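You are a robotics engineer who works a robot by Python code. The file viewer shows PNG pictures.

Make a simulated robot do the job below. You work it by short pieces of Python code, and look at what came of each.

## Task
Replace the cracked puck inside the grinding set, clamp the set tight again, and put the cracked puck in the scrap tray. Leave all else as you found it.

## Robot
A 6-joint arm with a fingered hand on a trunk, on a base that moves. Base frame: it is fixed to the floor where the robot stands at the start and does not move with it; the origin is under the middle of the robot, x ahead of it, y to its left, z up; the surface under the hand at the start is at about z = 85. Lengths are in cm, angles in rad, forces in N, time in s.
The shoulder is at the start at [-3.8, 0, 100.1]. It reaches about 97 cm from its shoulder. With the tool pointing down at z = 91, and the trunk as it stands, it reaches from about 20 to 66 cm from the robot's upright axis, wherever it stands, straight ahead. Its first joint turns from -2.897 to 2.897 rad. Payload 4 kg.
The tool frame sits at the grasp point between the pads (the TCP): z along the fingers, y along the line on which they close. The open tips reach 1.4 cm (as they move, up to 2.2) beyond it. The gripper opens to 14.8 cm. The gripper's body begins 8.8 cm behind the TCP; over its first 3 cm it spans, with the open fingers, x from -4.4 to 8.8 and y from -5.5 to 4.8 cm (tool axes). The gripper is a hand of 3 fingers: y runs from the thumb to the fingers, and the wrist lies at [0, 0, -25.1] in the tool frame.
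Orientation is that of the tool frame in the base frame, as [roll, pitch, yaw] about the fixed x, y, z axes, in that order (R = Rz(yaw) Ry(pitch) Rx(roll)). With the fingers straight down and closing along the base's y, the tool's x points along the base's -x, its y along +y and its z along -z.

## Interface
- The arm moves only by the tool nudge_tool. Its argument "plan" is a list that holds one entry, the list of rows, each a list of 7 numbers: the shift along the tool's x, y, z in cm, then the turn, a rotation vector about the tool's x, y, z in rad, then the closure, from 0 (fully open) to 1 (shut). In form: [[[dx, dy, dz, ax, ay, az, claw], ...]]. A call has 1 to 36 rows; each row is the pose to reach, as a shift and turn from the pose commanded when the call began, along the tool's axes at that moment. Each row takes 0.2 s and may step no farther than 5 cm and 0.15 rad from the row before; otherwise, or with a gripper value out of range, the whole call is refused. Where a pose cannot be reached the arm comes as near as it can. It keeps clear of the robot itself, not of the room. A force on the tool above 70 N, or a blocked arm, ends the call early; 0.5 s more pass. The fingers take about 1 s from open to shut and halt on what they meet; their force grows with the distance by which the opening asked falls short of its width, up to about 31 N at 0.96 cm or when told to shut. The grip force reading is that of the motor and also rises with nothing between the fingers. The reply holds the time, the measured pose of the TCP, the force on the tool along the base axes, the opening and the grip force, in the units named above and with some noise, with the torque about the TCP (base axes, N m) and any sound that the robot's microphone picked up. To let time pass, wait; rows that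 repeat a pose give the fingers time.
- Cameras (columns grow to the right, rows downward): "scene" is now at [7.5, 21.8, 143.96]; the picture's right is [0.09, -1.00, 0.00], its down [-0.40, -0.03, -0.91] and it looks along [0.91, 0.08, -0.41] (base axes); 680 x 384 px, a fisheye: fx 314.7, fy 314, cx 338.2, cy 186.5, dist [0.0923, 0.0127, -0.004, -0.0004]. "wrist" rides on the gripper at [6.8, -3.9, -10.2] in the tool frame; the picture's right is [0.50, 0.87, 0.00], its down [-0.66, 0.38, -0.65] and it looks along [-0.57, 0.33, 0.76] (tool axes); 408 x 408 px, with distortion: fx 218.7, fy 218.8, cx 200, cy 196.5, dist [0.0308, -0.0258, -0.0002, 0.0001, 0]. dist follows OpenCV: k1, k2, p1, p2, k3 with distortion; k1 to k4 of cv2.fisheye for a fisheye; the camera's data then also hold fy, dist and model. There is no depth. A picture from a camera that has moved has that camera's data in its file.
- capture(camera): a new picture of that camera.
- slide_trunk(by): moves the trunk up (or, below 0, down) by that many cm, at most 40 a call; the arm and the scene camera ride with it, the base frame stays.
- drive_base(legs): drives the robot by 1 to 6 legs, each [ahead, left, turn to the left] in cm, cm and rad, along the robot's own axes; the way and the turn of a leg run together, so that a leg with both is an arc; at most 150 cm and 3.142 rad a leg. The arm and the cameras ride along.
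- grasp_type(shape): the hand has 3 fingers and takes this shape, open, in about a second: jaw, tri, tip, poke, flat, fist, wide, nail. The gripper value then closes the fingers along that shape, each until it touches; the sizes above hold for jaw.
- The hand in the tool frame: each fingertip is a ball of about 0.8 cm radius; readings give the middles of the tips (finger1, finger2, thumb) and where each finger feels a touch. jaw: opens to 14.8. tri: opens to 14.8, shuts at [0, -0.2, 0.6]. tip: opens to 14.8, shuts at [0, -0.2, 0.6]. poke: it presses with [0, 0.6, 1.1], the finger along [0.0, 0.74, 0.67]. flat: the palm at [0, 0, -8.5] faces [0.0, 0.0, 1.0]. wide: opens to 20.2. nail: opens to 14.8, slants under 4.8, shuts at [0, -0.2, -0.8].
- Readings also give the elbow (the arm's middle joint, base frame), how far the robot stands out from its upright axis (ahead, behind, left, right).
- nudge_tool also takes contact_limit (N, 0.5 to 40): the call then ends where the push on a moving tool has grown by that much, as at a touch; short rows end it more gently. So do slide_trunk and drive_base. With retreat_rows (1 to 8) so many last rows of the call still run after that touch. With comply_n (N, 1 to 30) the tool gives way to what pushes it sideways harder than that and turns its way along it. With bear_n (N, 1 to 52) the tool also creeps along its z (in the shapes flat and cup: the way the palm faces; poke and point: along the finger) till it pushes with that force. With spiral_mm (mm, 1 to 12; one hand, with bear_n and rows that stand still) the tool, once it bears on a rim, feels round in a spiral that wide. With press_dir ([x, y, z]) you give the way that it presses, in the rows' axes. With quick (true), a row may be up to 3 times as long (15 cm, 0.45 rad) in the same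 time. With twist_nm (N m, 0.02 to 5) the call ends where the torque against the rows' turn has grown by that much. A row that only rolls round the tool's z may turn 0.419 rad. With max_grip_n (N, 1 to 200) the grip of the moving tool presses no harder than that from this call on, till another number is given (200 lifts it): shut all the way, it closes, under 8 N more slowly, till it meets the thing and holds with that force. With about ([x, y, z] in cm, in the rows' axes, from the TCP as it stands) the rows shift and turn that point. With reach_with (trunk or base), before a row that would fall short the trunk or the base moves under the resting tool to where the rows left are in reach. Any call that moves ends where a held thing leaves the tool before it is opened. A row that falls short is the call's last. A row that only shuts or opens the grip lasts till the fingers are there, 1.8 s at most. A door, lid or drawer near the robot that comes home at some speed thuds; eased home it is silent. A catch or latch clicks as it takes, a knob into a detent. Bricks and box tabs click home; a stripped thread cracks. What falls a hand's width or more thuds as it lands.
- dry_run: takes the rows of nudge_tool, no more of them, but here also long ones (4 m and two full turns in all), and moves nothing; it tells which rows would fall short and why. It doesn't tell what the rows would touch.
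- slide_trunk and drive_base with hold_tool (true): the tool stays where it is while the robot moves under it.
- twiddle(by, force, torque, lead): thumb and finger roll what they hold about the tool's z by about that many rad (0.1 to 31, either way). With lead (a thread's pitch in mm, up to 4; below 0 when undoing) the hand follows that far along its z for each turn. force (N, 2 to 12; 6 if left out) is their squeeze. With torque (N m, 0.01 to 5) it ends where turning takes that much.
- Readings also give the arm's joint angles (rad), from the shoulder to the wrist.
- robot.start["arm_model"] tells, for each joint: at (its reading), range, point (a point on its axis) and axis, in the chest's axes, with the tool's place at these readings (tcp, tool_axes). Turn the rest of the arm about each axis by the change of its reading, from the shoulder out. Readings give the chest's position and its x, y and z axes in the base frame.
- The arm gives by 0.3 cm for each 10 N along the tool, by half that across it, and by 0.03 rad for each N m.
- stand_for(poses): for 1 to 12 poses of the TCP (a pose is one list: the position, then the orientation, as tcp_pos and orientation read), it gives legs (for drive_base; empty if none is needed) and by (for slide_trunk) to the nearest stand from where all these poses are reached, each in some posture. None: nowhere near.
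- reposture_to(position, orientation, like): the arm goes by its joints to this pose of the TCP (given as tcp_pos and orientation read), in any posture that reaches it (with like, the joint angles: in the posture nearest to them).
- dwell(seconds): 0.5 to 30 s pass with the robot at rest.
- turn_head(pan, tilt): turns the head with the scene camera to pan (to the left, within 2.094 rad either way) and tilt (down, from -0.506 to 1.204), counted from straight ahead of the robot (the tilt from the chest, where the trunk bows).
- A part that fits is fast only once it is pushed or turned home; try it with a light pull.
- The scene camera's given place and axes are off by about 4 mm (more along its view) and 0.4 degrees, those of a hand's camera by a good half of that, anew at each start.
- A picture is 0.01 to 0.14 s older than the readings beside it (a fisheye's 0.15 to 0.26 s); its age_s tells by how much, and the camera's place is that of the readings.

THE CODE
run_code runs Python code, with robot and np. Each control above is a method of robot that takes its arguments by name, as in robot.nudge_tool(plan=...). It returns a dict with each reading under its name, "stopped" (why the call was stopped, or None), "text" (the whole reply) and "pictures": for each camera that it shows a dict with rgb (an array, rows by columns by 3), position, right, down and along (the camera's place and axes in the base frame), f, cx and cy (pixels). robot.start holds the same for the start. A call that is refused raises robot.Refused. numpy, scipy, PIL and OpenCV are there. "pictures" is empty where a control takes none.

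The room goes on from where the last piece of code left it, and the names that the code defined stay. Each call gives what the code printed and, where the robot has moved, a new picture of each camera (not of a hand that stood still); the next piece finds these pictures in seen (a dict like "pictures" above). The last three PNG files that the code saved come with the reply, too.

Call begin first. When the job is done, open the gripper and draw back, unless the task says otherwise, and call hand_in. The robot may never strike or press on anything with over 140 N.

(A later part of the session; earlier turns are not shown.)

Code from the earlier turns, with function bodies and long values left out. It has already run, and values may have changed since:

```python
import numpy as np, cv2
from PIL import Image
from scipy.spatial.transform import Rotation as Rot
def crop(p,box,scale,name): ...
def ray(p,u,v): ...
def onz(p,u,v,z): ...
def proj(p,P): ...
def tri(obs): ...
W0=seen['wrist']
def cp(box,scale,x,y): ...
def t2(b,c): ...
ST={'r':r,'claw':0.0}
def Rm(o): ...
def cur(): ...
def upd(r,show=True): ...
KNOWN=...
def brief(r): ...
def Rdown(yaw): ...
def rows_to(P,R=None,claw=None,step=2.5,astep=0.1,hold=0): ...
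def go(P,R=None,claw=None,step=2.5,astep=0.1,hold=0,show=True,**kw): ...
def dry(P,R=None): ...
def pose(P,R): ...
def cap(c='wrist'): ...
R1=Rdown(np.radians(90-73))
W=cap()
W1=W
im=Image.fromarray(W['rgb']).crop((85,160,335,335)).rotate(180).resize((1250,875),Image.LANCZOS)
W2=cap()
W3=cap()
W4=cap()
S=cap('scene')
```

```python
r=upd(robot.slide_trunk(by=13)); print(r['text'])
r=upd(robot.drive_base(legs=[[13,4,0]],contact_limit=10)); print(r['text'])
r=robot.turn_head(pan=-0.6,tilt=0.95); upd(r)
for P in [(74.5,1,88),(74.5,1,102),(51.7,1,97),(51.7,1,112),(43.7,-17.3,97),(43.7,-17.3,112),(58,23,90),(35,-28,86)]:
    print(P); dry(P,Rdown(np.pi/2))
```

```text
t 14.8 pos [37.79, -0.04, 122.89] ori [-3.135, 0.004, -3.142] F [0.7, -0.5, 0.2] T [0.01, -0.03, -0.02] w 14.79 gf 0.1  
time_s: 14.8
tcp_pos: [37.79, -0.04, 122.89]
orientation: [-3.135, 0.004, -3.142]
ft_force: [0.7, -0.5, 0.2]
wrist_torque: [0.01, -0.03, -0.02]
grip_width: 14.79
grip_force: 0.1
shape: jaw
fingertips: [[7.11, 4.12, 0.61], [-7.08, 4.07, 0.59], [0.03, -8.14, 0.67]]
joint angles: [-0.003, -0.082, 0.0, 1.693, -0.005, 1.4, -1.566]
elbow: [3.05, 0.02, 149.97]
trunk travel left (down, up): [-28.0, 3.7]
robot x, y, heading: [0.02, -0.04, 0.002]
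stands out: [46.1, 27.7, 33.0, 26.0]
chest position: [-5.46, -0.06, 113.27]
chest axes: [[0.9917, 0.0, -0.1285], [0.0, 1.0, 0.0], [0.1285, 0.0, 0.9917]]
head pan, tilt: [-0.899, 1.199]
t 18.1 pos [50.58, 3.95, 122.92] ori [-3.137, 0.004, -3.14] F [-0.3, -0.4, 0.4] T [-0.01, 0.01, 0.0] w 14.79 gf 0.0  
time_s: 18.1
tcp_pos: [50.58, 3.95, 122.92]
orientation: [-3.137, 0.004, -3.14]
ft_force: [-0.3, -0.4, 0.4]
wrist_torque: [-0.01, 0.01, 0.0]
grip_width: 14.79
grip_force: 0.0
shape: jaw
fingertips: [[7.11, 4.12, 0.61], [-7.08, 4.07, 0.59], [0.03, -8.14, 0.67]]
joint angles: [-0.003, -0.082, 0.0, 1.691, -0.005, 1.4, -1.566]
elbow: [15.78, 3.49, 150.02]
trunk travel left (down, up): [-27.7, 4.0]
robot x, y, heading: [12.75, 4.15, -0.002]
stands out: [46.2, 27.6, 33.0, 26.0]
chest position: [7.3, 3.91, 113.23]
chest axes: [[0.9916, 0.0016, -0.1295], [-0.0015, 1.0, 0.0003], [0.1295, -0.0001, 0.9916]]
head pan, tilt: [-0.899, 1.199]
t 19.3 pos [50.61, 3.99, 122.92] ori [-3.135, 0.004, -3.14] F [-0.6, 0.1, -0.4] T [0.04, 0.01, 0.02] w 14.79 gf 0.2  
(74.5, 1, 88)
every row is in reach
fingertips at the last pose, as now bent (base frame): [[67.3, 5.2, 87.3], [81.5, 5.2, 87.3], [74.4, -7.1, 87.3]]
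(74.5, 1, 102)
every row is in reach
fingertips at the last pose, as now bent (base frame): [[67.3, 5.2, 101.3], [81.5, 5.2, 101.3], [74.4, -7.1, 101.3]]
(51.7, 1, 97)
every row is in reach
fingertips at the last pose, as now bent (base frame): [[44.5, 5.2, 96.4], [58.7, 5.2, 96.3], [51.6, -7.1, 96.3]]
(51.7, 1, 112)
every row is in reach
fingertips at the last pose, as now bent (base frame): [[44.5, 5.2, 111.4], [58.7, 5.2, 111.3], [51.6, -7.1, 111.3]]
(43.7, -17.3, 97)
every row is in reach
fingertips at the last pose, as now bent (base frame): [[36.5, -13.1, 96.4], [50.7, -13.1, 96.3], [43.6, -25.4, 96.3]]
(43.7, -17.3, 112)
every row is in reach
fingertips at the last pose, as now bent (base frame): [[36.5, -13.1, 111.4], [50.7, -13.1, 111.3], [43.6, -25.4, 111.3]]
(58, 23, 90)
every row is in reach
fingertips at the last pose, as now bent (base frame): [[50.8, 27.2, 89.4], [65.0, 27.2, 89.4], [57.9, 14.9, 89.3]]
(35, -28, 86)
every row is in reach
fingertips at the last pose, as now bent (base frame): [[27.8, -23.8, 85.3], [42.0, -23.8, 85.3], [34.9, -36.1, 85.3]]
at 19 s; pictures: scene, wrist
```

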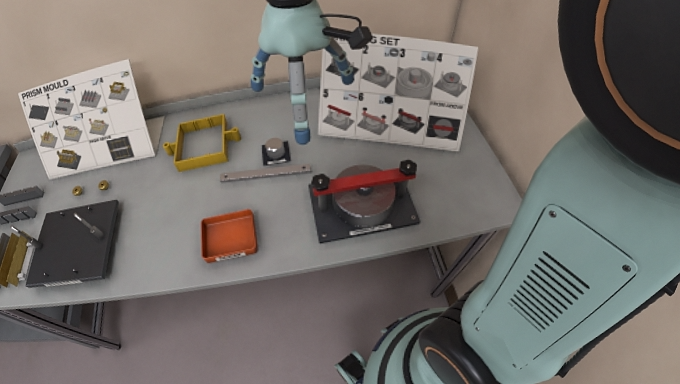

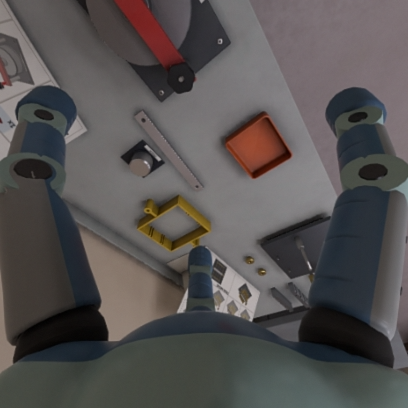

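```python
go((51.7,1,110),Rdown(np.radians(90)))
def grip(c,n=2,show=True,**kw):
    r=robot.nudge_tool(plan=[[[0,0,0,0,0,0,float(c)]]*n],**kw); ST['claw']=c
    return upd(r,show)
TAB={}
for sh in ['tri','jaw','nail','tip']:
    upd(robot.grasp_type(shape=sh),False); ST['claw']=0; TAB[sh]=[]
    for c in [0.3,0.5,0.6,0.7,0.8,0.9,1.0]:
        r=grip(c,show=False); print(sh,c,r['grip_width'],r['fingertips']); TAB[sh].append((c,r['grip_width'],r['fingertips']))
grip(0.6)
```

```text
t 21.0 pos [51.64, 0.92, 109.87] ori [-3.141, -0.002, -3.139] F [0.4, -0.2, 0.3] T [0.02, 0.01, -0.02] w 14.79 gf 0.1  {"joints allow a turn about the tool's z of": [4.538, -1.222]}
tri 0.3 10.32 [[5.1, 2.94, 0.63], [-5.11, 2.84, 0.52], [-0.01, -5.93, 0.6]]
tri 0.5 7.37 [[3.82, 2.24, 0.57], [-3.77, 2.18, 0.64], [-0.03, -4.55, 0.56]]
tri 0.6 5.51 [[2.87, 1.66, 0.5], [-2.78, 1.59, 0.49], [-0.02, -3.3, 0.46]]
tri 0.7 4.46 [[2.63, 1.5, 0.55], [-2.51, 1.51, 0.66], [0.04, -2.92, 0.56]]
tri 0.8 2.71 [[1.84, 0.97, 0.48], [-1.64, 1.06, 0.55], [0.04, -2.1, 0.54]]
tri 0.9 1.55 [[1.33, 0.79, 0.53], [-1.3, 0.77, 0.51], [0.06, -1.45, 0.58]]
tri 1.0 0.0 [[0.5, 0.38, 0.59], [-0.52, 0.41, 0.51], [0.0, -0.32, 0.62]]
jaw 0.3 10.22 [[5.09, 2.84, 0.63], [-5.07, 3.0, 0.59], [0.02, -6.0, 0.59]]
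jaw 0.5 7.39 [[3.91, 2.22, 0.65], [-3.87, 2.3, 0.67], [0.05, -4.49, 0.64]]
jaw 0.6 5.86 [[3.27, 1.92, 0.54], [-3.23, 1.92, 0.48], [-0.03, -3.66, 0.62]]
jaw 0.7 4.41 [[2.5, 1.41, 0.56], [-2.54, 1.46, 0.55], [0.01, -2.99, 0.62]]
jaw 0.8 2.72 [[1.7, 0.99, 0.53], [-1.83, 1.07, 0.57], [0.0, -2.09, 0.59]]
jaw 0.9 1.43 [[1.33, 0.75, 0.62], [-1.24, 0.68, 0.57], [-0.03, -1.54, 0.56]]
jaw 1.0 0.0 [[0.5, 0.39, 0.64], [-0.56, 0.38, 0.58], [-0.02, -0.47, 0.48]]
nail 0.3 10.11 [[5.16, 2.94, 0.63], [-5.17, 3.03, 0.59], [-0.03, -6.04, 0.61]]
nail 0.5 7.37 [[3.92, 2.23, 0.53], [-3.85, 2.23, 0.57], [0.0, -4.51, 0.6]]
nail 0.6 5.76 [[3.09, 1.86, -0.09], [-3.1, 1.81, -0.11], [-0.01, -3.67, -0.18]]
nail 0.7 4.53 [[2.56, 1.43, -0.93], [-2.37, 1.42, -0.97], [-0.01, -3.14, -0.82]]
nail 0.8 2.84 [[1.79, 1.01, -0.9], [-1.89, 1.11, -0.9], [-0.02, -2.27, -0.78]]
nail 0.9 1.42 [[1.11, 0.53, -0.98], [-1.12, 0.69, -0.93], [0.02, -1.4, -0.9]]
nail 1.0 0.0 [[0.51, 0.28, -0.85], [-0.5, 0.29, -0.74], [0.01, -0.56, -0.87]]
tip 0.3 10.26 [[5.07, 2.91, 0.56], [-5.22, 3.05, 0.65], [0.02, -6.01, 0.6]]
tip 0.5 7.38 [[3.78, 2.21, 0.66], [-3.91, 2.19, 0.63], [-0.04, -4.49, 0.55]]
tip 0.6 5.71 [[3.21, 1.78, 0.58], [-3.19, 1.78, 0.62], [0.05, -3.69, 0.61]]
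tip 0.7 4.33 [[2.55, 1.42, 0.59], [-2.66, 1.52, 0.61], [-0.06, -2.97, 0.62]]
tip 0.8 2.83 [[1.84, 1.13, 0.55], [-1.92, 1.12, 0.61], [-0.04, -2.25, 0.54]]
tip 0.9 1.44 [[1.23, 0.59, 0.51], [-1.23, 0.57, 0.47], [0.03, -1.54, 0.52]]
tip 1.0 0.0 [[0.48, 0.29, 0.55], [-0.57, 0.29, 0.57], [-0.02, -0.49, 0.51]]
t 62.7 pos [51.63, 0.95, 109.9] ori [-3.139, -0.001, -3.139] F [0.0, 0.0, 0.2] T [0.01, 0.03, -0.02] w 5.9 gf 0.0  {'mean force': [-0.22, -0.06, 0.08], "joints allow a turn about the tool's z of": [4.538, -1.222]}
at 63 s; pictures: scene, wrist
```

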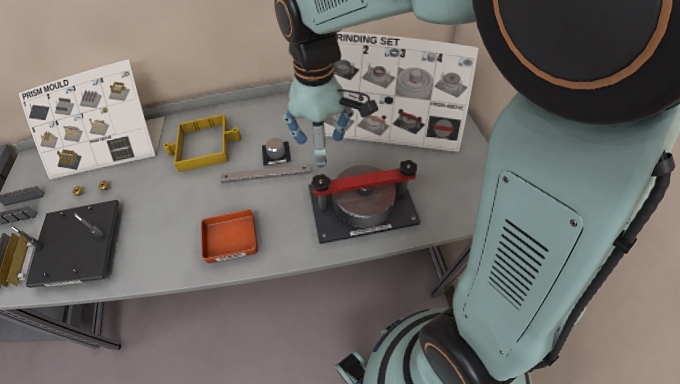

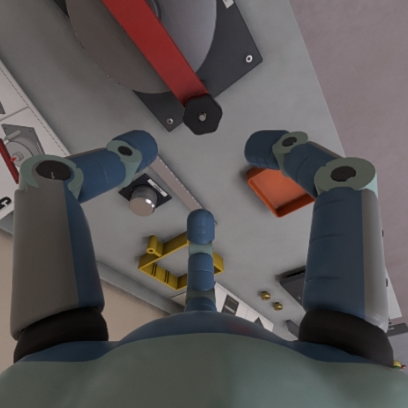

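```python
VL=[]
grip(0.4,show=False)
for yaw,z in [(90,103),(30,103),(-30,103),(-90,103),(-150,103),(-150,108),(-30,108),(90,108)]:
    go((51.7,1,z),Rdown(np.radians(yaw)),astep=0.14,hold=2)
    p=cap(); p['tcp']=cur(); VL.append(p)
def sheet(ps,Ps,half,scale,name,cols=4):
    tiles=[];orgs=[]
    for p,P in zip(ps,Ps):
        u,v=np.round(proj(p,P)[0]).astype(int)
        box=(u-half,v-half,u+half,v+half); orgs.append(box[:2])
        tiles.append(Image.fromarray(p['rgb']).crop(box).resize((2*half*scale,)*2,Image.BICUBIC))
    n=len(tiles);rows=(n+cols-1)//cols;w=2*half*scale
    im=Image.new('RGB',(cols*w,rows*w))
    for i,t in enumerate(tiles): im.paste(t,((i%cols)*w,(i//cols)*w))
    im.save(name); return orgs
OL=sheet(VL,[(51.7,1,98)]*8,40,4,'a.png'); print(OL)
```

```text
t 64.8 pos [51.6, 1.29, 103.02] ori [3.137, -0.001, 3.138] F [0.3, -0.1, -0.3] T [0.03, 0.01, 0.0] w 8.86 gf 0.1  {'mean force': [0.45, -0.06, -0.6], "joints allow a turn about the tool's z of": [4.538, -1.222]}
t 66.9 pos [51.81, 0.86, 102.91] ori [3.14, 0.0, 2.092] F [-0.6, -0.3, -0.5] T [0.01, -0.02, -0.01] w 8.86 gf 0.1  {'mean force': [0.28, 0.29, -0.43], "joints allow a turn about the tool's z of": [3.491, -2.269]}
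t 69.0 pos [51.66, 1.01, 103.18] ori [-3.139, 0.001, 1.05] F [0.7, -0.5, -0.1] T [-0.01, 0.02, 0.0] w 8.86 gf 0.2  {'mean force': [0.26, 0.57, 0.34], "joints allow a turn about the tool's z of": [2.443, -3.316]}
t 71.1 pos [51.68, 0.88, 102.94] ori [3.138, -0.006, 0.0] F [0.8, 0.0, -0.6] T [-0.02, 0.03, 0.0] w 8.86 gf 0.0  {'mean force': [0.44, -0.21, 0.27], "joints allow a turn about the tool's z of": [1.396, -4.363]}
t 73.2 pos [51.68, 1.07, 102.93] ori [3.135, 0.002, -1.05] F [0.2, -0.1, -0.6] T [0.04, 0.02, -0.01] w 8.86 gf 0.0  {'mean force': [-0.17, 0.16, 0.01], "joints allow a turn about the tool's z of": [0.349, -5.411]}
t 74.5 pos [51.71, 1.15, 108.02] ori [3.142, 0.005, -1.049] F [0.0, 0.3, -0.8] T [0.0, 0.0, 0.0] w 8.86 gf 0.1  {'mean force': [-0.19, 0.09, 0.23], "joints allow a turn about the tool's z of": [0.349, -5.411]}
t 78.0 pos [51.77, 1.0, 108.11] ori [3.138, -0.005, 1.052] F [-0.7, -0.6, 0.2] T [0.0, -0.02, -0.02] w 8.86 gf 0.0  {'mean force': [-0.15, 0.38, 0.02], "joints allow a turn about the tool's z of": [2.443, -3.316]}
t 81.5 pos [51.66, 0.92, 108.03] ori [-3.131, -0.002, -3.138] F [-0.5, 0.1, -0.2] T [0.01, -0.02, 0.01] w 8.86 gf 0.0  {'mean force': [-0.25, -0.19, 0.16], "joints allow a turn about the tool's z of": [4.538, -1.222]}
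[(np.int64(156), np.int64(104)), (np.int64(163), np.int64(102)), (np.int64(161), np.int64(104)), (np.int64(159), np.int64(104)), (np.int64(159), np.int64(102)), (np.int64(160), np.int64(78)), (np.int64(159), np.int64(77)), (np.int64(163), np.int64(81))]
at 82 s; pictures: scene, wrist, a.png
```

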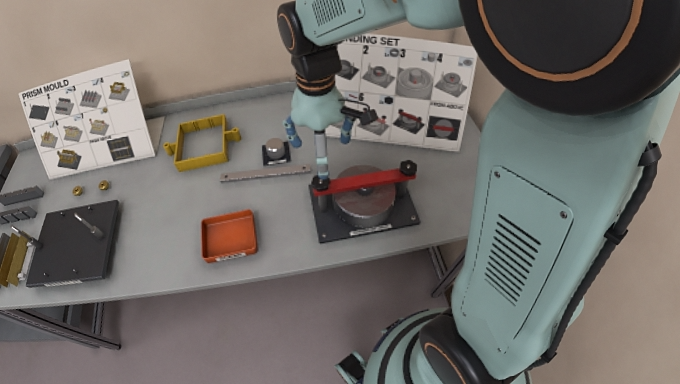

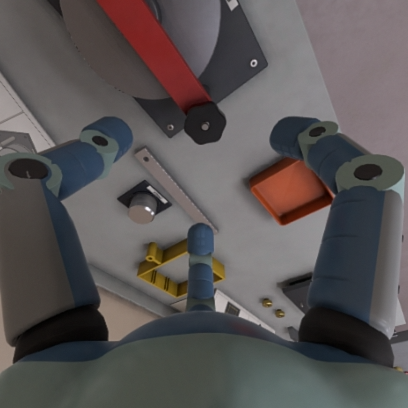

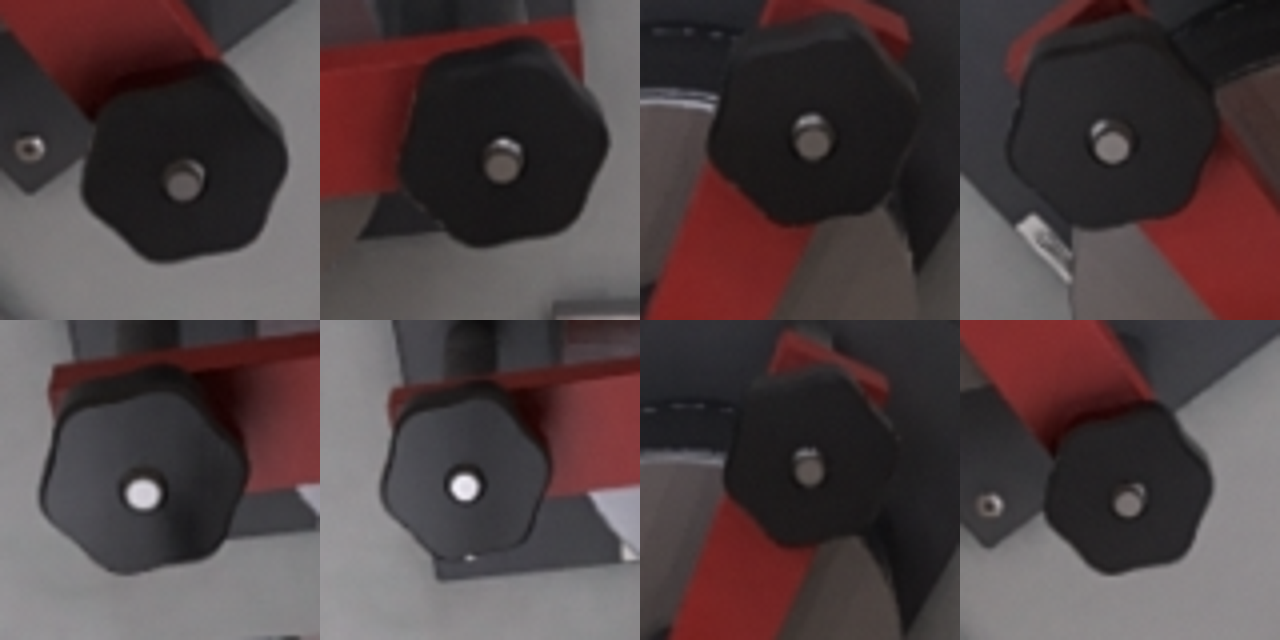

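```python
px=[(182,182),(181,165),(173,143),(151,146),(143,174),(144,167),(169,152),(167,182)]
obsL=[(p,*cp(o,4,*q)) for p,o,q in zip(VL,OL,px)]
print(tri(obsL))
# commanded-pose tracking
ST['cmd']=cur()
def cmd(): return ST['cmd']
def sync(): ST['cmd']=cur()
def rows_to(P,R=None,claw=None,step=2.5,astep=0.1,hold=0):
    p0,R0=cmd()
    if R is None: R=R0
    if claw is None: claw=ST['claw']
    d=R0.T@(np.array(P,float)-p0); w=Rot.from_matrix(R0.T@R).as_rotvec()
    n=int(max(1,np.ceil(np.linalg.norm(d)/step),np.ceil(np.linalg.norm(w)/astep)))
    n=min(n,36-hold)
    rows=[[*map(float,d*(i+1)/n),*map(float,w*(i+1)/n),float(claw)] for i in range(n)]
    return rows+[rows[-1]]*hold
KNOWN|={"joints allow a turn about the tool's z of"}
def go(P,R=None,claw=None,step=2.5,astep=0.1,hold=0,show=True,k=0.3,**kw):
    if R is None: R=ST.get('Rt',cmd()[1])
    ST['Rt']=R
    rows=rows_to(P,R,claw,step,astep,hold)
    r=robot.nudge_tool(plan=[rows],**kw)
    if claw is not None: ST['claw']=claw
    upd(r,show)
    pm,Rme=cur()
    bad=r['stopped'] or any('reach' in kk for kk in r) or 'bear_n' in kw or 'comply_n' in kw or np.linalg.norm(pm-P)>0.6
    if bad: k=1
    ST['cmd']=(np.array(P,float)+k*(pm-P), R@Rot.from_rotvec(k*Rot.from_matrix(R.T@Rme).as_rotvec()).as_matrix())
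    return r
def shot():
    p=cap(); p['tcp']=cur(); return p
VR=[]
for yaw,z in [(90,108),(90,103),(0,103),(-90,103),(-170,103),(-170,108),(-40,108)]:
    go((43.7,-17.3,z),Rdown(np.radians(yaw)),astep=0.14,hold=2)
    VR.append(shot())
OR=sheet(VR,[(43.7,-17.3,98)]*8,40,4,'a.png')
```

```text
(array([51.88,  1.38, 98.19]), [0.12, 0.1, 0.13, 0.09, 0.09, 0.05, 0.09, 0.08])
t 83.7 pos [43.73, -17.33, 107.8] ori [3.133, 0.005, 3.136] F [-1.2, 0.4, -0.4] T [0.0, 0.01, 0.01] w 8.86 gf 0.1  {'mean force': [-0.25, -0.42, 0.23]}
t 84.5 pos [43.63, -17.36, 102.98] ori [3.138, -0.002, -3.14] F [-0.8, 0.8, 0.4] T [-0.02, -0.01, 0.03] w 8.86 gf 0.1  {'mean force': [0.08, -0.25, -0.18]}
t 87.4 pos [43.74, -17.27, 102.8] ori [-3.141, -0.006, 1.571] F [0.8, 0.4, 0.2] T [0.01, 0.01, 0.01] w 8.86 gf 0.0  {'mean force': [0.35, 0.18, 0.0]}
t 90.3 pos [43.77, -17.27, 102.98] ori [-3.14, -0.003, -0.004] F [-0.7, 0.4, 0.9] T [-0.02, -0.01, -0.01] w 8.86 gf 0.0  {'mean force': [-0.07, -0.05, 0.04]}
t 92.9 pos [43.67, -17.24, 102.81] ori [-3.14, 0.005, -1.394] F [0.3, 0.4, 1.0] T [-0.04, -0.01, -0.03] w 8.86 gf 0.0  {'mean force': [0.0, 0.13, 0.08]}
t 93.9 pos [43.62, -17.3, 107.77] ori [3.142, 0.006, -1.393] F [0.0, 0.1, 0.9] T [0.0, -0.03, -0.02] w 8.86 gf 0.0  {'mean force': [-0.29, 0.01, 0.24]}
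t 97.8 pos [43.68, -17.37, 107.97] ori [3.141, -0.001, 0.871] F [-0.1, -0.1, -0.9] T [0.0, 0.03, 0.03] w 8.86 gf 0.2  {'mean force': [0.23, -0.29, 0.23]}
at 98 s; pictures: scene, wrist, a.png
```

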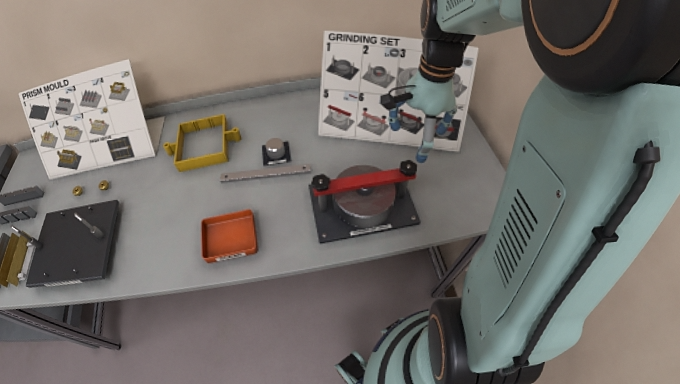

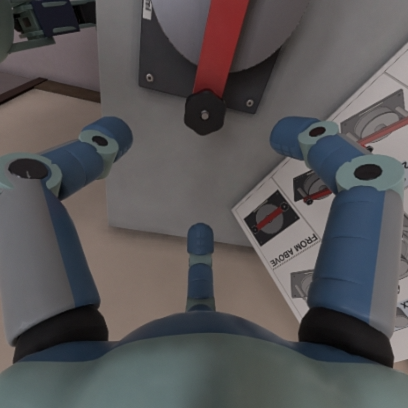

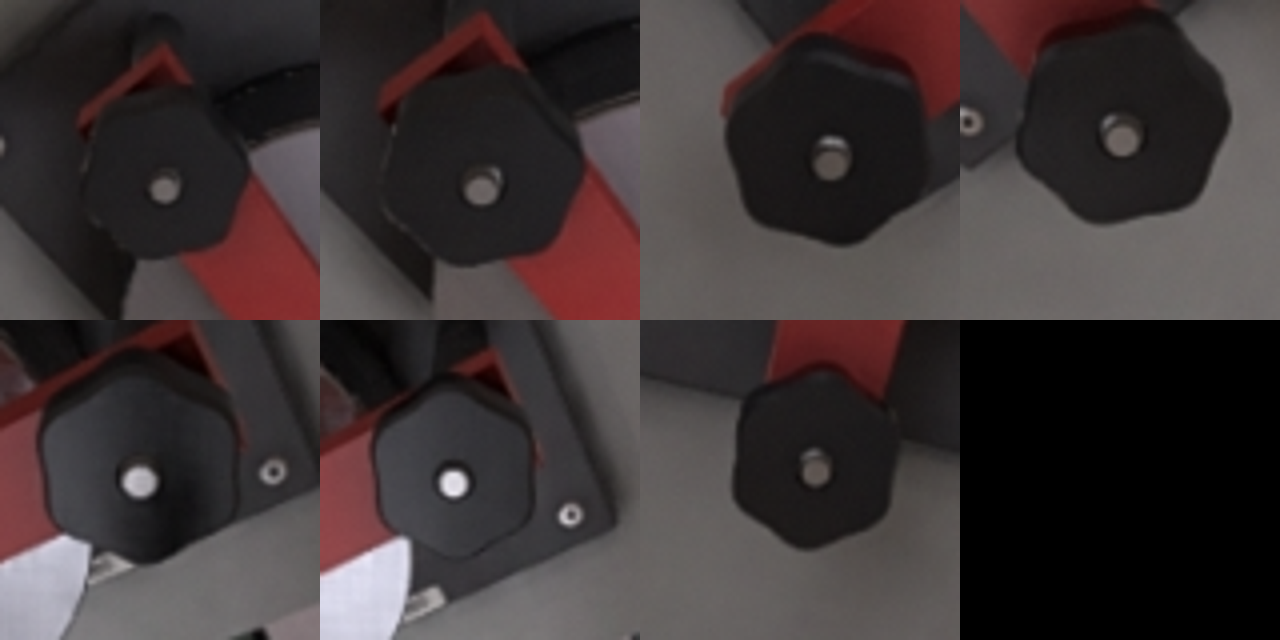

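```python
px=[(164,189),(161,189),(190,163),(162,139),(139,162),(133,163),(175,152)]
obsR=[(p,*cp(o,4,*q)) for p,o,q in zip(VR,OR,px)]
XR,e=tri(obsR);XL,_=tri(obsL);print(XR,e,np.linalg.norm(XR-XL))
Cc=(XR+XL)/2; a=(XL-XR);a[2]=0;a/=np.linalg.norm(a);n=np.array([a[1],-a[0],0]);print(Cc,a,n,np.degrees(np.arctan2(a[1],a[0])))
for nm,uv in [('BR',(493/2.5-.5,263/2.5-.5)),('BL',(881/2.5-.5,117/2.5-.5))]:
    X=onz(W1,*uv,86.2);print(nm,X,(X-Cc)@a,(X-Cc)@n)
for X in [np.array((36.97,-15.51,86)),np.array((45.7,4.61,86))]: print((X-Cc)@a,(X-Cc)@n)
def ortho(p,c,z,half,ppc=30,ax=None):
    # top view of plane z centred on c; image up = n, image left = a
    N=int(2*half*ppc); g=(np.arange(N)+.5)/ppc-half
    U,V=np.meshgrid(g,g)
    P=np.array([c[0],c[1],z])[None,None]-U[...,None]*a-V[...,None]*n
    uv=proj(p,P.reshape(-1,3)).reshape(N,N,2).astype(np.float32)
    return cv2.remap(p['rgb'],uv[...,0],uv[...,1],cv2.INTER_CUBIC)
ims=[ortho(p,Cc,86.2,16,10) for p in VL+VR]
ims.append(ims[0]*0)
Image.fromarray(np.vstack([np.hstack(ims[i*4:i*4+4]) for i in range(4)])).save('a.png')
```

```text
[ 44.13 -17.01  98.17] [0.07, 0.03, 0.03, 0.03, 0.12, 0.12, 0.06] 19.950764163600862
[48.01 -7.81 98.18] [0.39 0.92 0.  ] [ 0.92 -0.39  0.  ] 67.14217812938102
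BR [ 50.21 -20.84  86.2 ] -11.141223745370755 7.090854399834294
BL [58.87 -0.68 86.2 ] 10.796137849893563 7.2409498094639995
-11.3775130650398 -7.1799038719551564
10.553626803738618 -6.950984549752546
at 98 s; pictures: a.png
```

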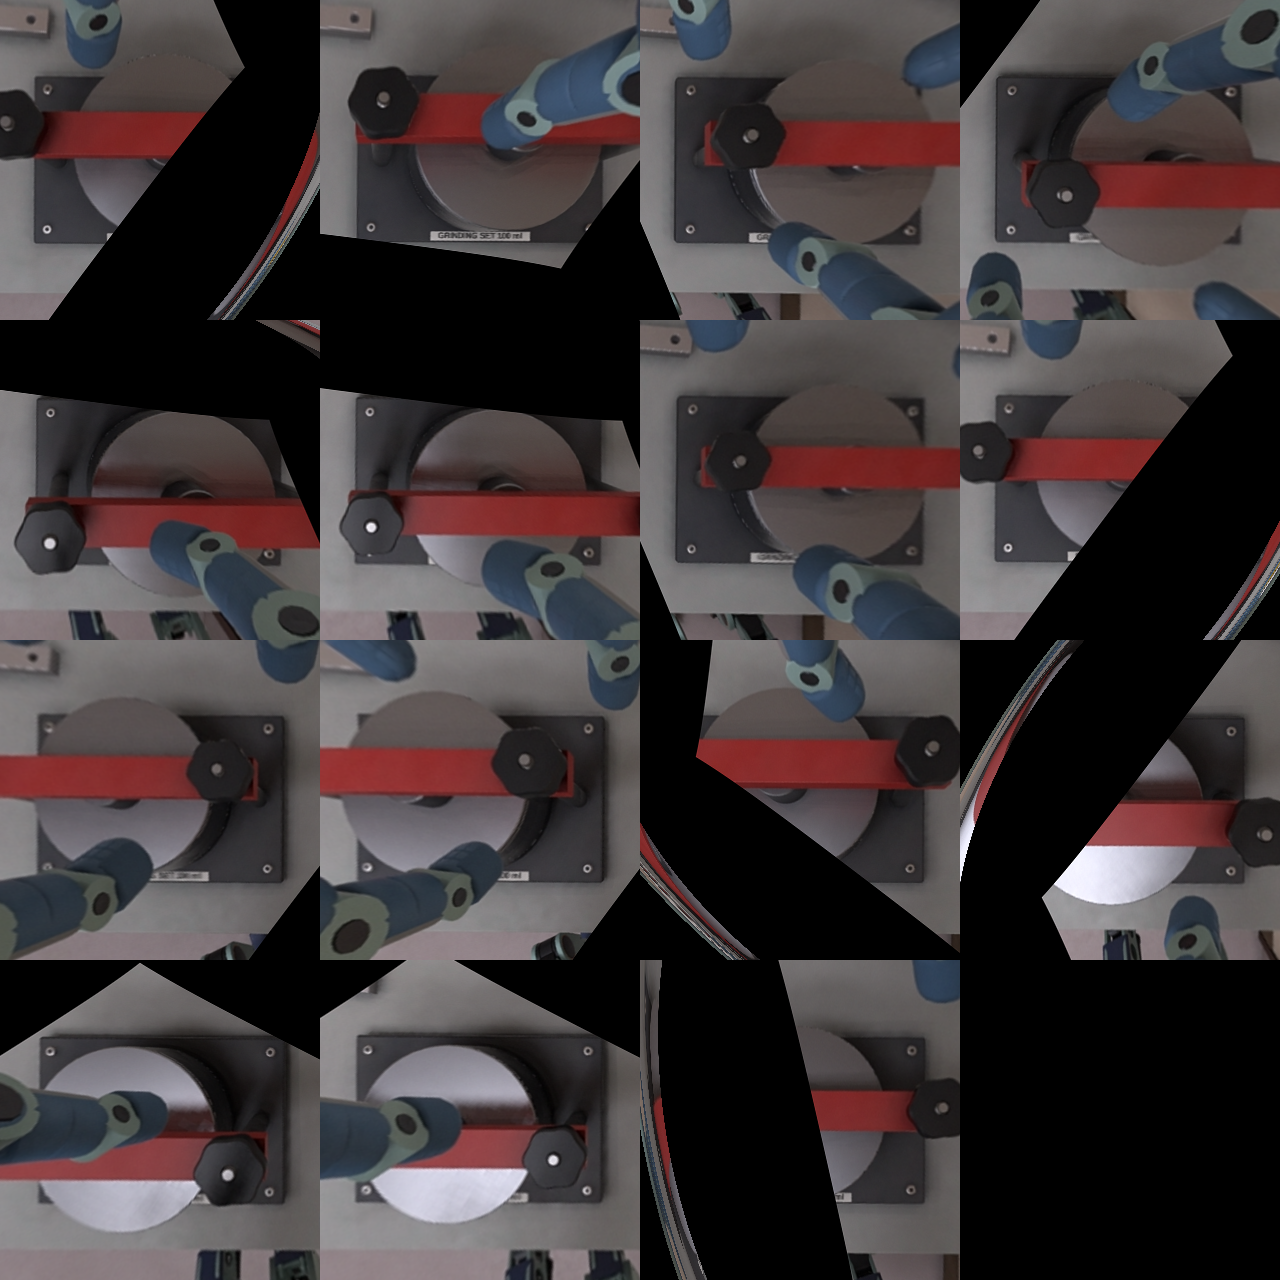

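```python
from scipy.optimize import least_squares
from scipy import ndimage as ndi
VV=VL+VR
vis=[['BL','FL'],['FL','FR'],['BL','FL'],['BL','FL'],['BL','FR'],['BL','FR'],['BL','FL','BR','FR'],['BL','FL'],['BR','FR'],['BR','FR'],['FR'],['BR'],['BL','BR'],['BL','BR'],['BR','FR']]
SC={k:Cc+a*(11 if k[1]=='L' else -11)+n*(7 if k[0]=='B' else -7) for k in ['BL','FL','BR','FR']}
for k in SC: SC[k][2]=86.2
g=(np.arange(41)-20)/30; rr=np.hypot(*np.meshgrid(g,g)); T=(np.exp(-((rr-0.29)/0.1)**2)).astype(np.float32)
OBS=[]
for i,p in enumerate(VV):
    for k in vis[i]:
        o=ortho(p,SC[k],86.2,1.2,30).astype(np.float32).mean(2)
        m=cv2.matchTemplate(np.log(o+20),T,cv2.TM_CCOEFF_NORMED); y,x=np.unravel_index(m.argmax(),m.shape)
        U=(x+20.5)/30-1.2;V=(y+20.5)/30-1.2
        uv=proj(p,SC[k]-U*a-V*n)[0]; OBS.append((i,k,uv)); print(i,k,round(U,2),round(V,2),round(float(m.max()),2),end=' | ')
for i,(p,u,v) in enumerate(obsL): OBS.append((i,'SL',np.array([u,v])))
for i,(p,u,v) in enumerate(obsR): OBS.append((8+i,'SR',np.array([u,v])))
names=['BL','FL','BR','FR','SL','SR']; X0=np.array([SC[k] for k in names[:4]]+[XL,XR])
def corr(p,c,e=None):
    q=dict(p); Rc=np.stack([p['right'],p['down'],p['along']],1)
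    pos=np.array(p['position'])+Rc@c[:3]; R2=Rc@Rot.from_rotvec(c[3:6]).as_matrix()
    if e is not None: pos=pos+e[:3]; R2=Rot.from_rotvec(e[3:]).as_matrix()@R2
    q['position']=pos;q['right'],q['down'],q['along']=R2.T; return q
def res(x):
    c=x[:6];X=x[6:24].reshape(6,3);E=x[24:].reshape(-1,6)
    Q=[corr(p,c,e) for p,e in zip(VV,E)]
    r=[(proj(Q[i],X[names.index(k)])[0]-uv)/0.4 for i,k,uv in OBS]
    return np.concatenate(r+[c[:3]/0.2,c[3:]/0.004,(E[:,:3]/0.04).ravel(),(E[:,3:]/0.002).ravel()])
sol=least_squares(res,np.r_[np.zeros(6),X0.ravel(),np.zeros(6*len(VV))],loss='soft_l1')
print();np.set_printoptions(precision=3,suppress=True)
CAL=sol.x[:6];XX=sol.x[6:24].reshape(6,3);print(CAL,XX,np.sqrt(np.mean(sol.fun[:2*len(OBS)]**2))*0.4,np.linalg.norm(XX[4]-XX[5]))
print(sol.x[24:].reshape(-1,6))
```

```text
0 BL -0.28 -0.05 0.71 | 0 FL -0.28 -0.05 0.93 | 1 FL 0.12 -0.25 0.92 | 1 FR -0.42 -0.38 0.35 | 2 BL 0.08 0.05 0.72 | 2 FL 0.05 -0.05 0.88 | 3 BL 0.18 0.08 0.81 | 3 FL 0.12 0.02 0.89 | 4 BL 0.05 0.32 0.91 | 4 FR -0.05 0.42 0.65 | 5 BL -0.02 0.22 0.9 | 5 FR -0.12 0.32 0.73 | 6 BL 0.25 -0.05 0.76 | 6 FL 0.15 -0.08 0.89 | 6 BR 0.28 0.15 0.69 | 6 FR 0.15 0.12 0.72 | 7 BL -0.12 -0.15 0.74 | 7 FL -0.18 -0.22 0.92 | 8 BR -0.18 -0.12 0.72 | 8 FR -0.28 -0.12 0.92 | 9 BR -0.15 -0.12 0.83 | 9 FR -0.28 -0.12 0.93 | 10 FR 0.02 -0.15 0.87 | 11 BR 0.15 0.15 0.79 | 12 BL -0.02 0.18 0.82 | 12 BR 0.02 0.25 0.88 | 13 BL -0.25 0.02 0.83 | 13 BR -0.22 0.12 0.89 | 14 BR 0.18 0.08 0.81 | 14 FR 0.08 0.02 0.82 | 
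[-0.043 -0.094 -0.103  0.003  0.002 -0.   ] [[ 58.73   -0.396  86.144]
 [ 45.835   5.067  86.081]
 [ 50.153 -20.656  86.124]
 [ 37.303 -15.134  86.153]
 [ 51.896   1.381  97.761]
 [ 44.128 -17.006  97.789]] 0.4247748078387159 19.960662023113823
[[ 0.019 -0.047  0.001 -0.003 -0.    -0.001]
 [ 0.003  0.104  0.035  0.     0.001 -0.003]
 [-0.004 -0.035  0.02  -0.002 -0.001 -0.   ]
 [-0.017  0.009  0.009  0.001  0.001 -0.   ]
 [ 0.04  -0.006 -0.023  0.    -0.003  0.   ]
 [-0.006 -0.012 -0.017  0.    -0.     0.   ]
 [-0.004  0.011 -0.008  0.    -0.001  0.003]
 [-0.012  0.018  0.007  0.001  0.001  0.001]
 [-0.001 -0.011 -0.008 -0.     0.    -0.   ]
 [-0.007  0.01  -0.004 -0.     0.     0.   ]
 [-0.004 -0.007  0.002  0.    -0.    -0.   ]
 [-0.006  0.005 -0.001  0.     0.    -0.   ]
 [ 0.036  0.033 -0.017  0.001 -0.001 -0.   ]
 [-0.052 -0.015  0.005 -0.001  0.003  0.001]
 [ 0.015 -0.008  0.003 -0.001 -0.001  0.   ]]
at 98 s; pictures: none, as the robot has not moved
```

```python
SL=XX[4].copy();SR=XX[5].copy();Cc=(SL+SR)/2; a=(SL-SR);a[2]=0;a/=np.linalg.norm(a);n=np.array([a[1],-a[0],0]);print(Cc,a,np.degrees(np.arctan2(a[1],a[0])))
VC=[corr(p,CAL,e) for p,e in zip(VV,sol.x[24:].reshape(-1,6))]
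def shot():
    p=cap(); p['tcp']=cur(); return corr(p,CAL)
def gam(im,g=0.6): return (255*(im/255.)**g).astype(np.uint8)
def grid(im,half,ppc,step=1):
    im=im.copy();N=im.shape[0]
    for t in np.arange(-np.floor(half/step)*step,half,step):
        x=int(round((t+half)*ppc))
        for s in np.arange(-np.floor(half/step)*step,half,step):
            y=int(round((s+half)*ppc)); cv2.circle(im,(x,y),1 if (abs(t)+abs(s))>1e-6 else 2,(0,255,0),-1)
    return im
def tile(ims,name,cols=4):
    ims=list(ims)
    while len(ims)%cols: ims.append(ims[0]*0)
    Image.fromarray(np.vstack([np.hstack(ims[i:i+cols]) for i in range(0,len(ims),cols)])).save(name)
tile([grid(gam(ortho(p,SL,97.5,3.2,50)),3.2,50) for p in VC[:4]]+[grid(gam(ortho(p,SR,97.5,3.2,50)),3.2,50) for p in VC[9:13]],'a.png')
# low side view
go((40,0,108),Rdown(np.radians(40)),astep=0.14)
go((32,0,99),hold=2); p=shot(); P1=p
crop(p,(60,60,360,330),4,'b.png')
```

```text
[48.012 -7.812 97.775] [0.389 0.921 0.   ] 67.09743292086661
t 100.2 pos [40.0, 0.12, 108.06] ori [-3.136, 0.0, 2.271] F [-0.6, 0.2, -0.9] T [-0.01, -0.02, -0.02] w 8.86 gf 0.0  
t 101.5 pos [34.26, 0.05, 101.47] ori [-3.136, -0.002, 2.269] F [0.3, 0.8, 0.7] T [0.0, -0.04, 0.01] w 8.86 gf 0.0  {'out of reach, approached as far as the arm can': 'row 4 (row 4: joint 3 at its end (1 is at the shoulder); short by 1.0 cm and 0.0 rad)'}
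at 101 s; pictures: scene, wrist, a.png, b.png
```

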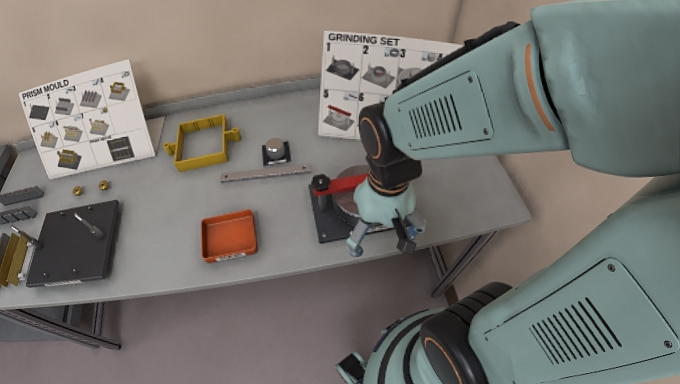

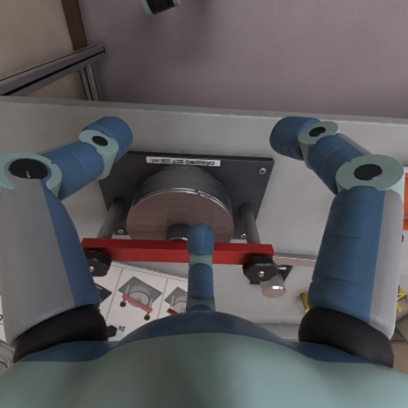

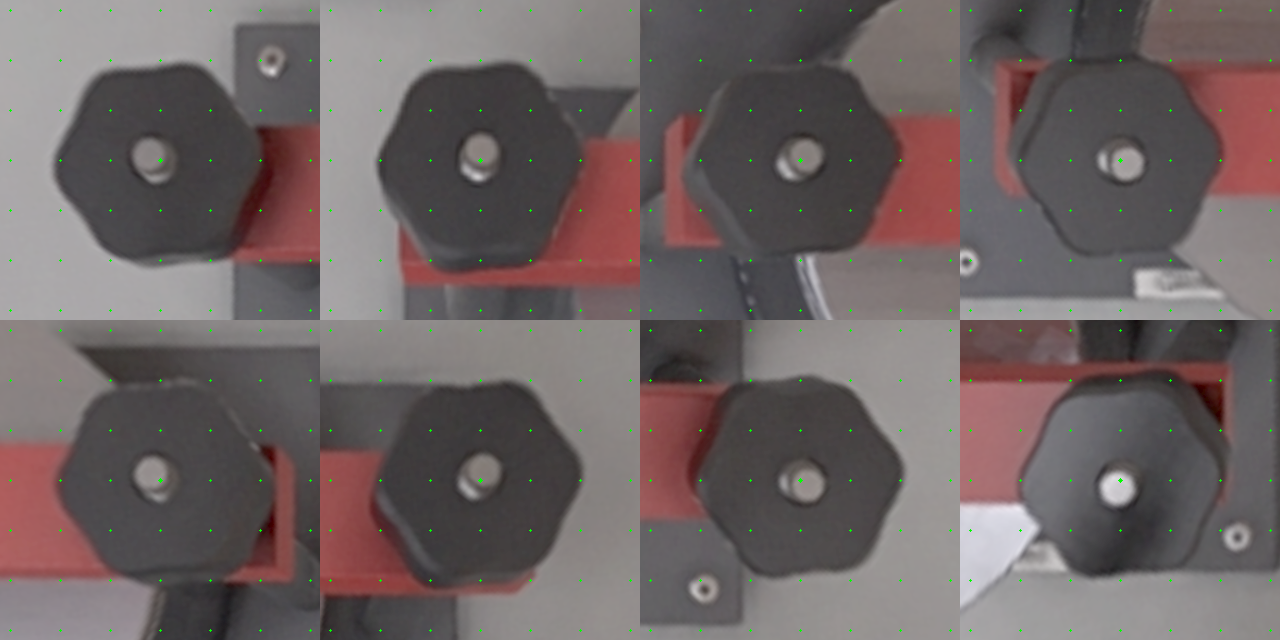

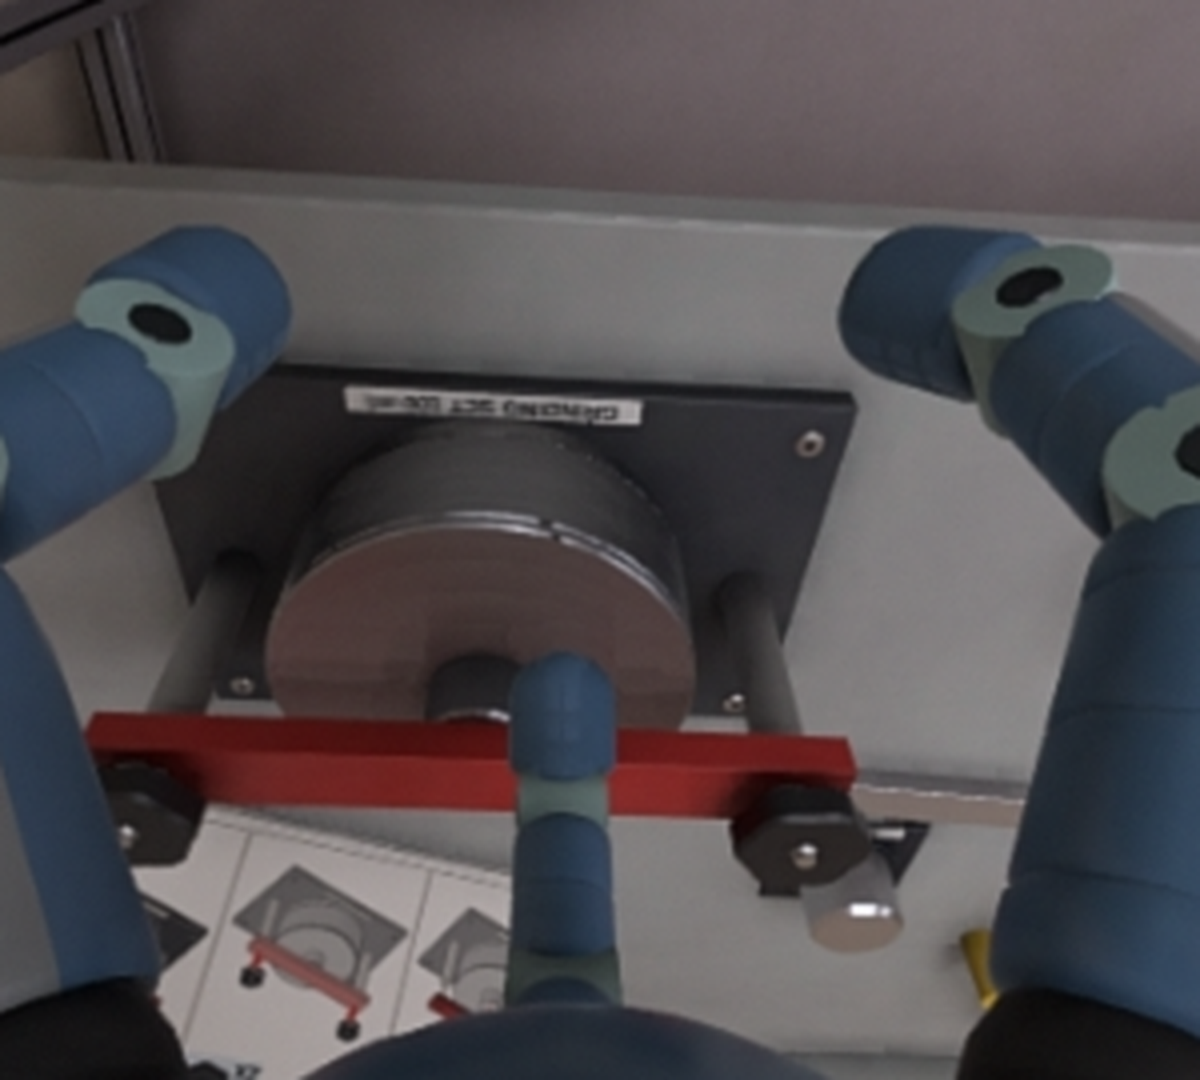

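```python
def side(p,c,ax,hw,z0,z1,ppc=40):
    gu=(np.arange(int(2*hw*ppc))+.5)/ppc-hw; gz=z1-(np.arange(int((z1-z0)*ppc))+.5)/ppc
    U,Z=np.meshgrid(gu,gz)
    P=np.array([c[0],c[1],0])[None,None]+U[...,None]*ax+Z[...,None]*np.array([0,0,1.])
    uv=proj(p,P.reshape(-1,3)).reshape(*U.shape,2).astype(np.float32)
    im=gam(cv2.remap(p['rgb'],uv[...,0],uv[...,1],cv2.INTER_CUBIC)).copy()
    for z in np.arange(np.ceil(z0),z1):
        y=int((z1-z)*ppc); cv2.putText(im,str(int(z)),(2,y+4),0,0.45,(255,255,0),1)
        for u in np.arange(-np.floor(hw),hw): cv2.circle(im,(int((u+hw)*ppc),y),1 if abs(u)>1e-6 else 2,(0,255,0),-1)
    return im
Image.fromarray(np.vstack([side(P1,Cc-1.25*n,-a,14,91,100,45),side(VC[12],Cc+1.25*n,-a,14,91,100,45),side(W0,Cc-1.25*n,-a,14,91,100,45)])).save('a.png')
tile([grid(gam(ortho(p,Cc,z,13,24)),13,24) for p,z in [(P1,91.5),(VC[13],91.5),(P1,95.5),(VC[13],95.5)]],'b.png',2)
```

```text
at 101 s; pictures: a.png, b.png
```

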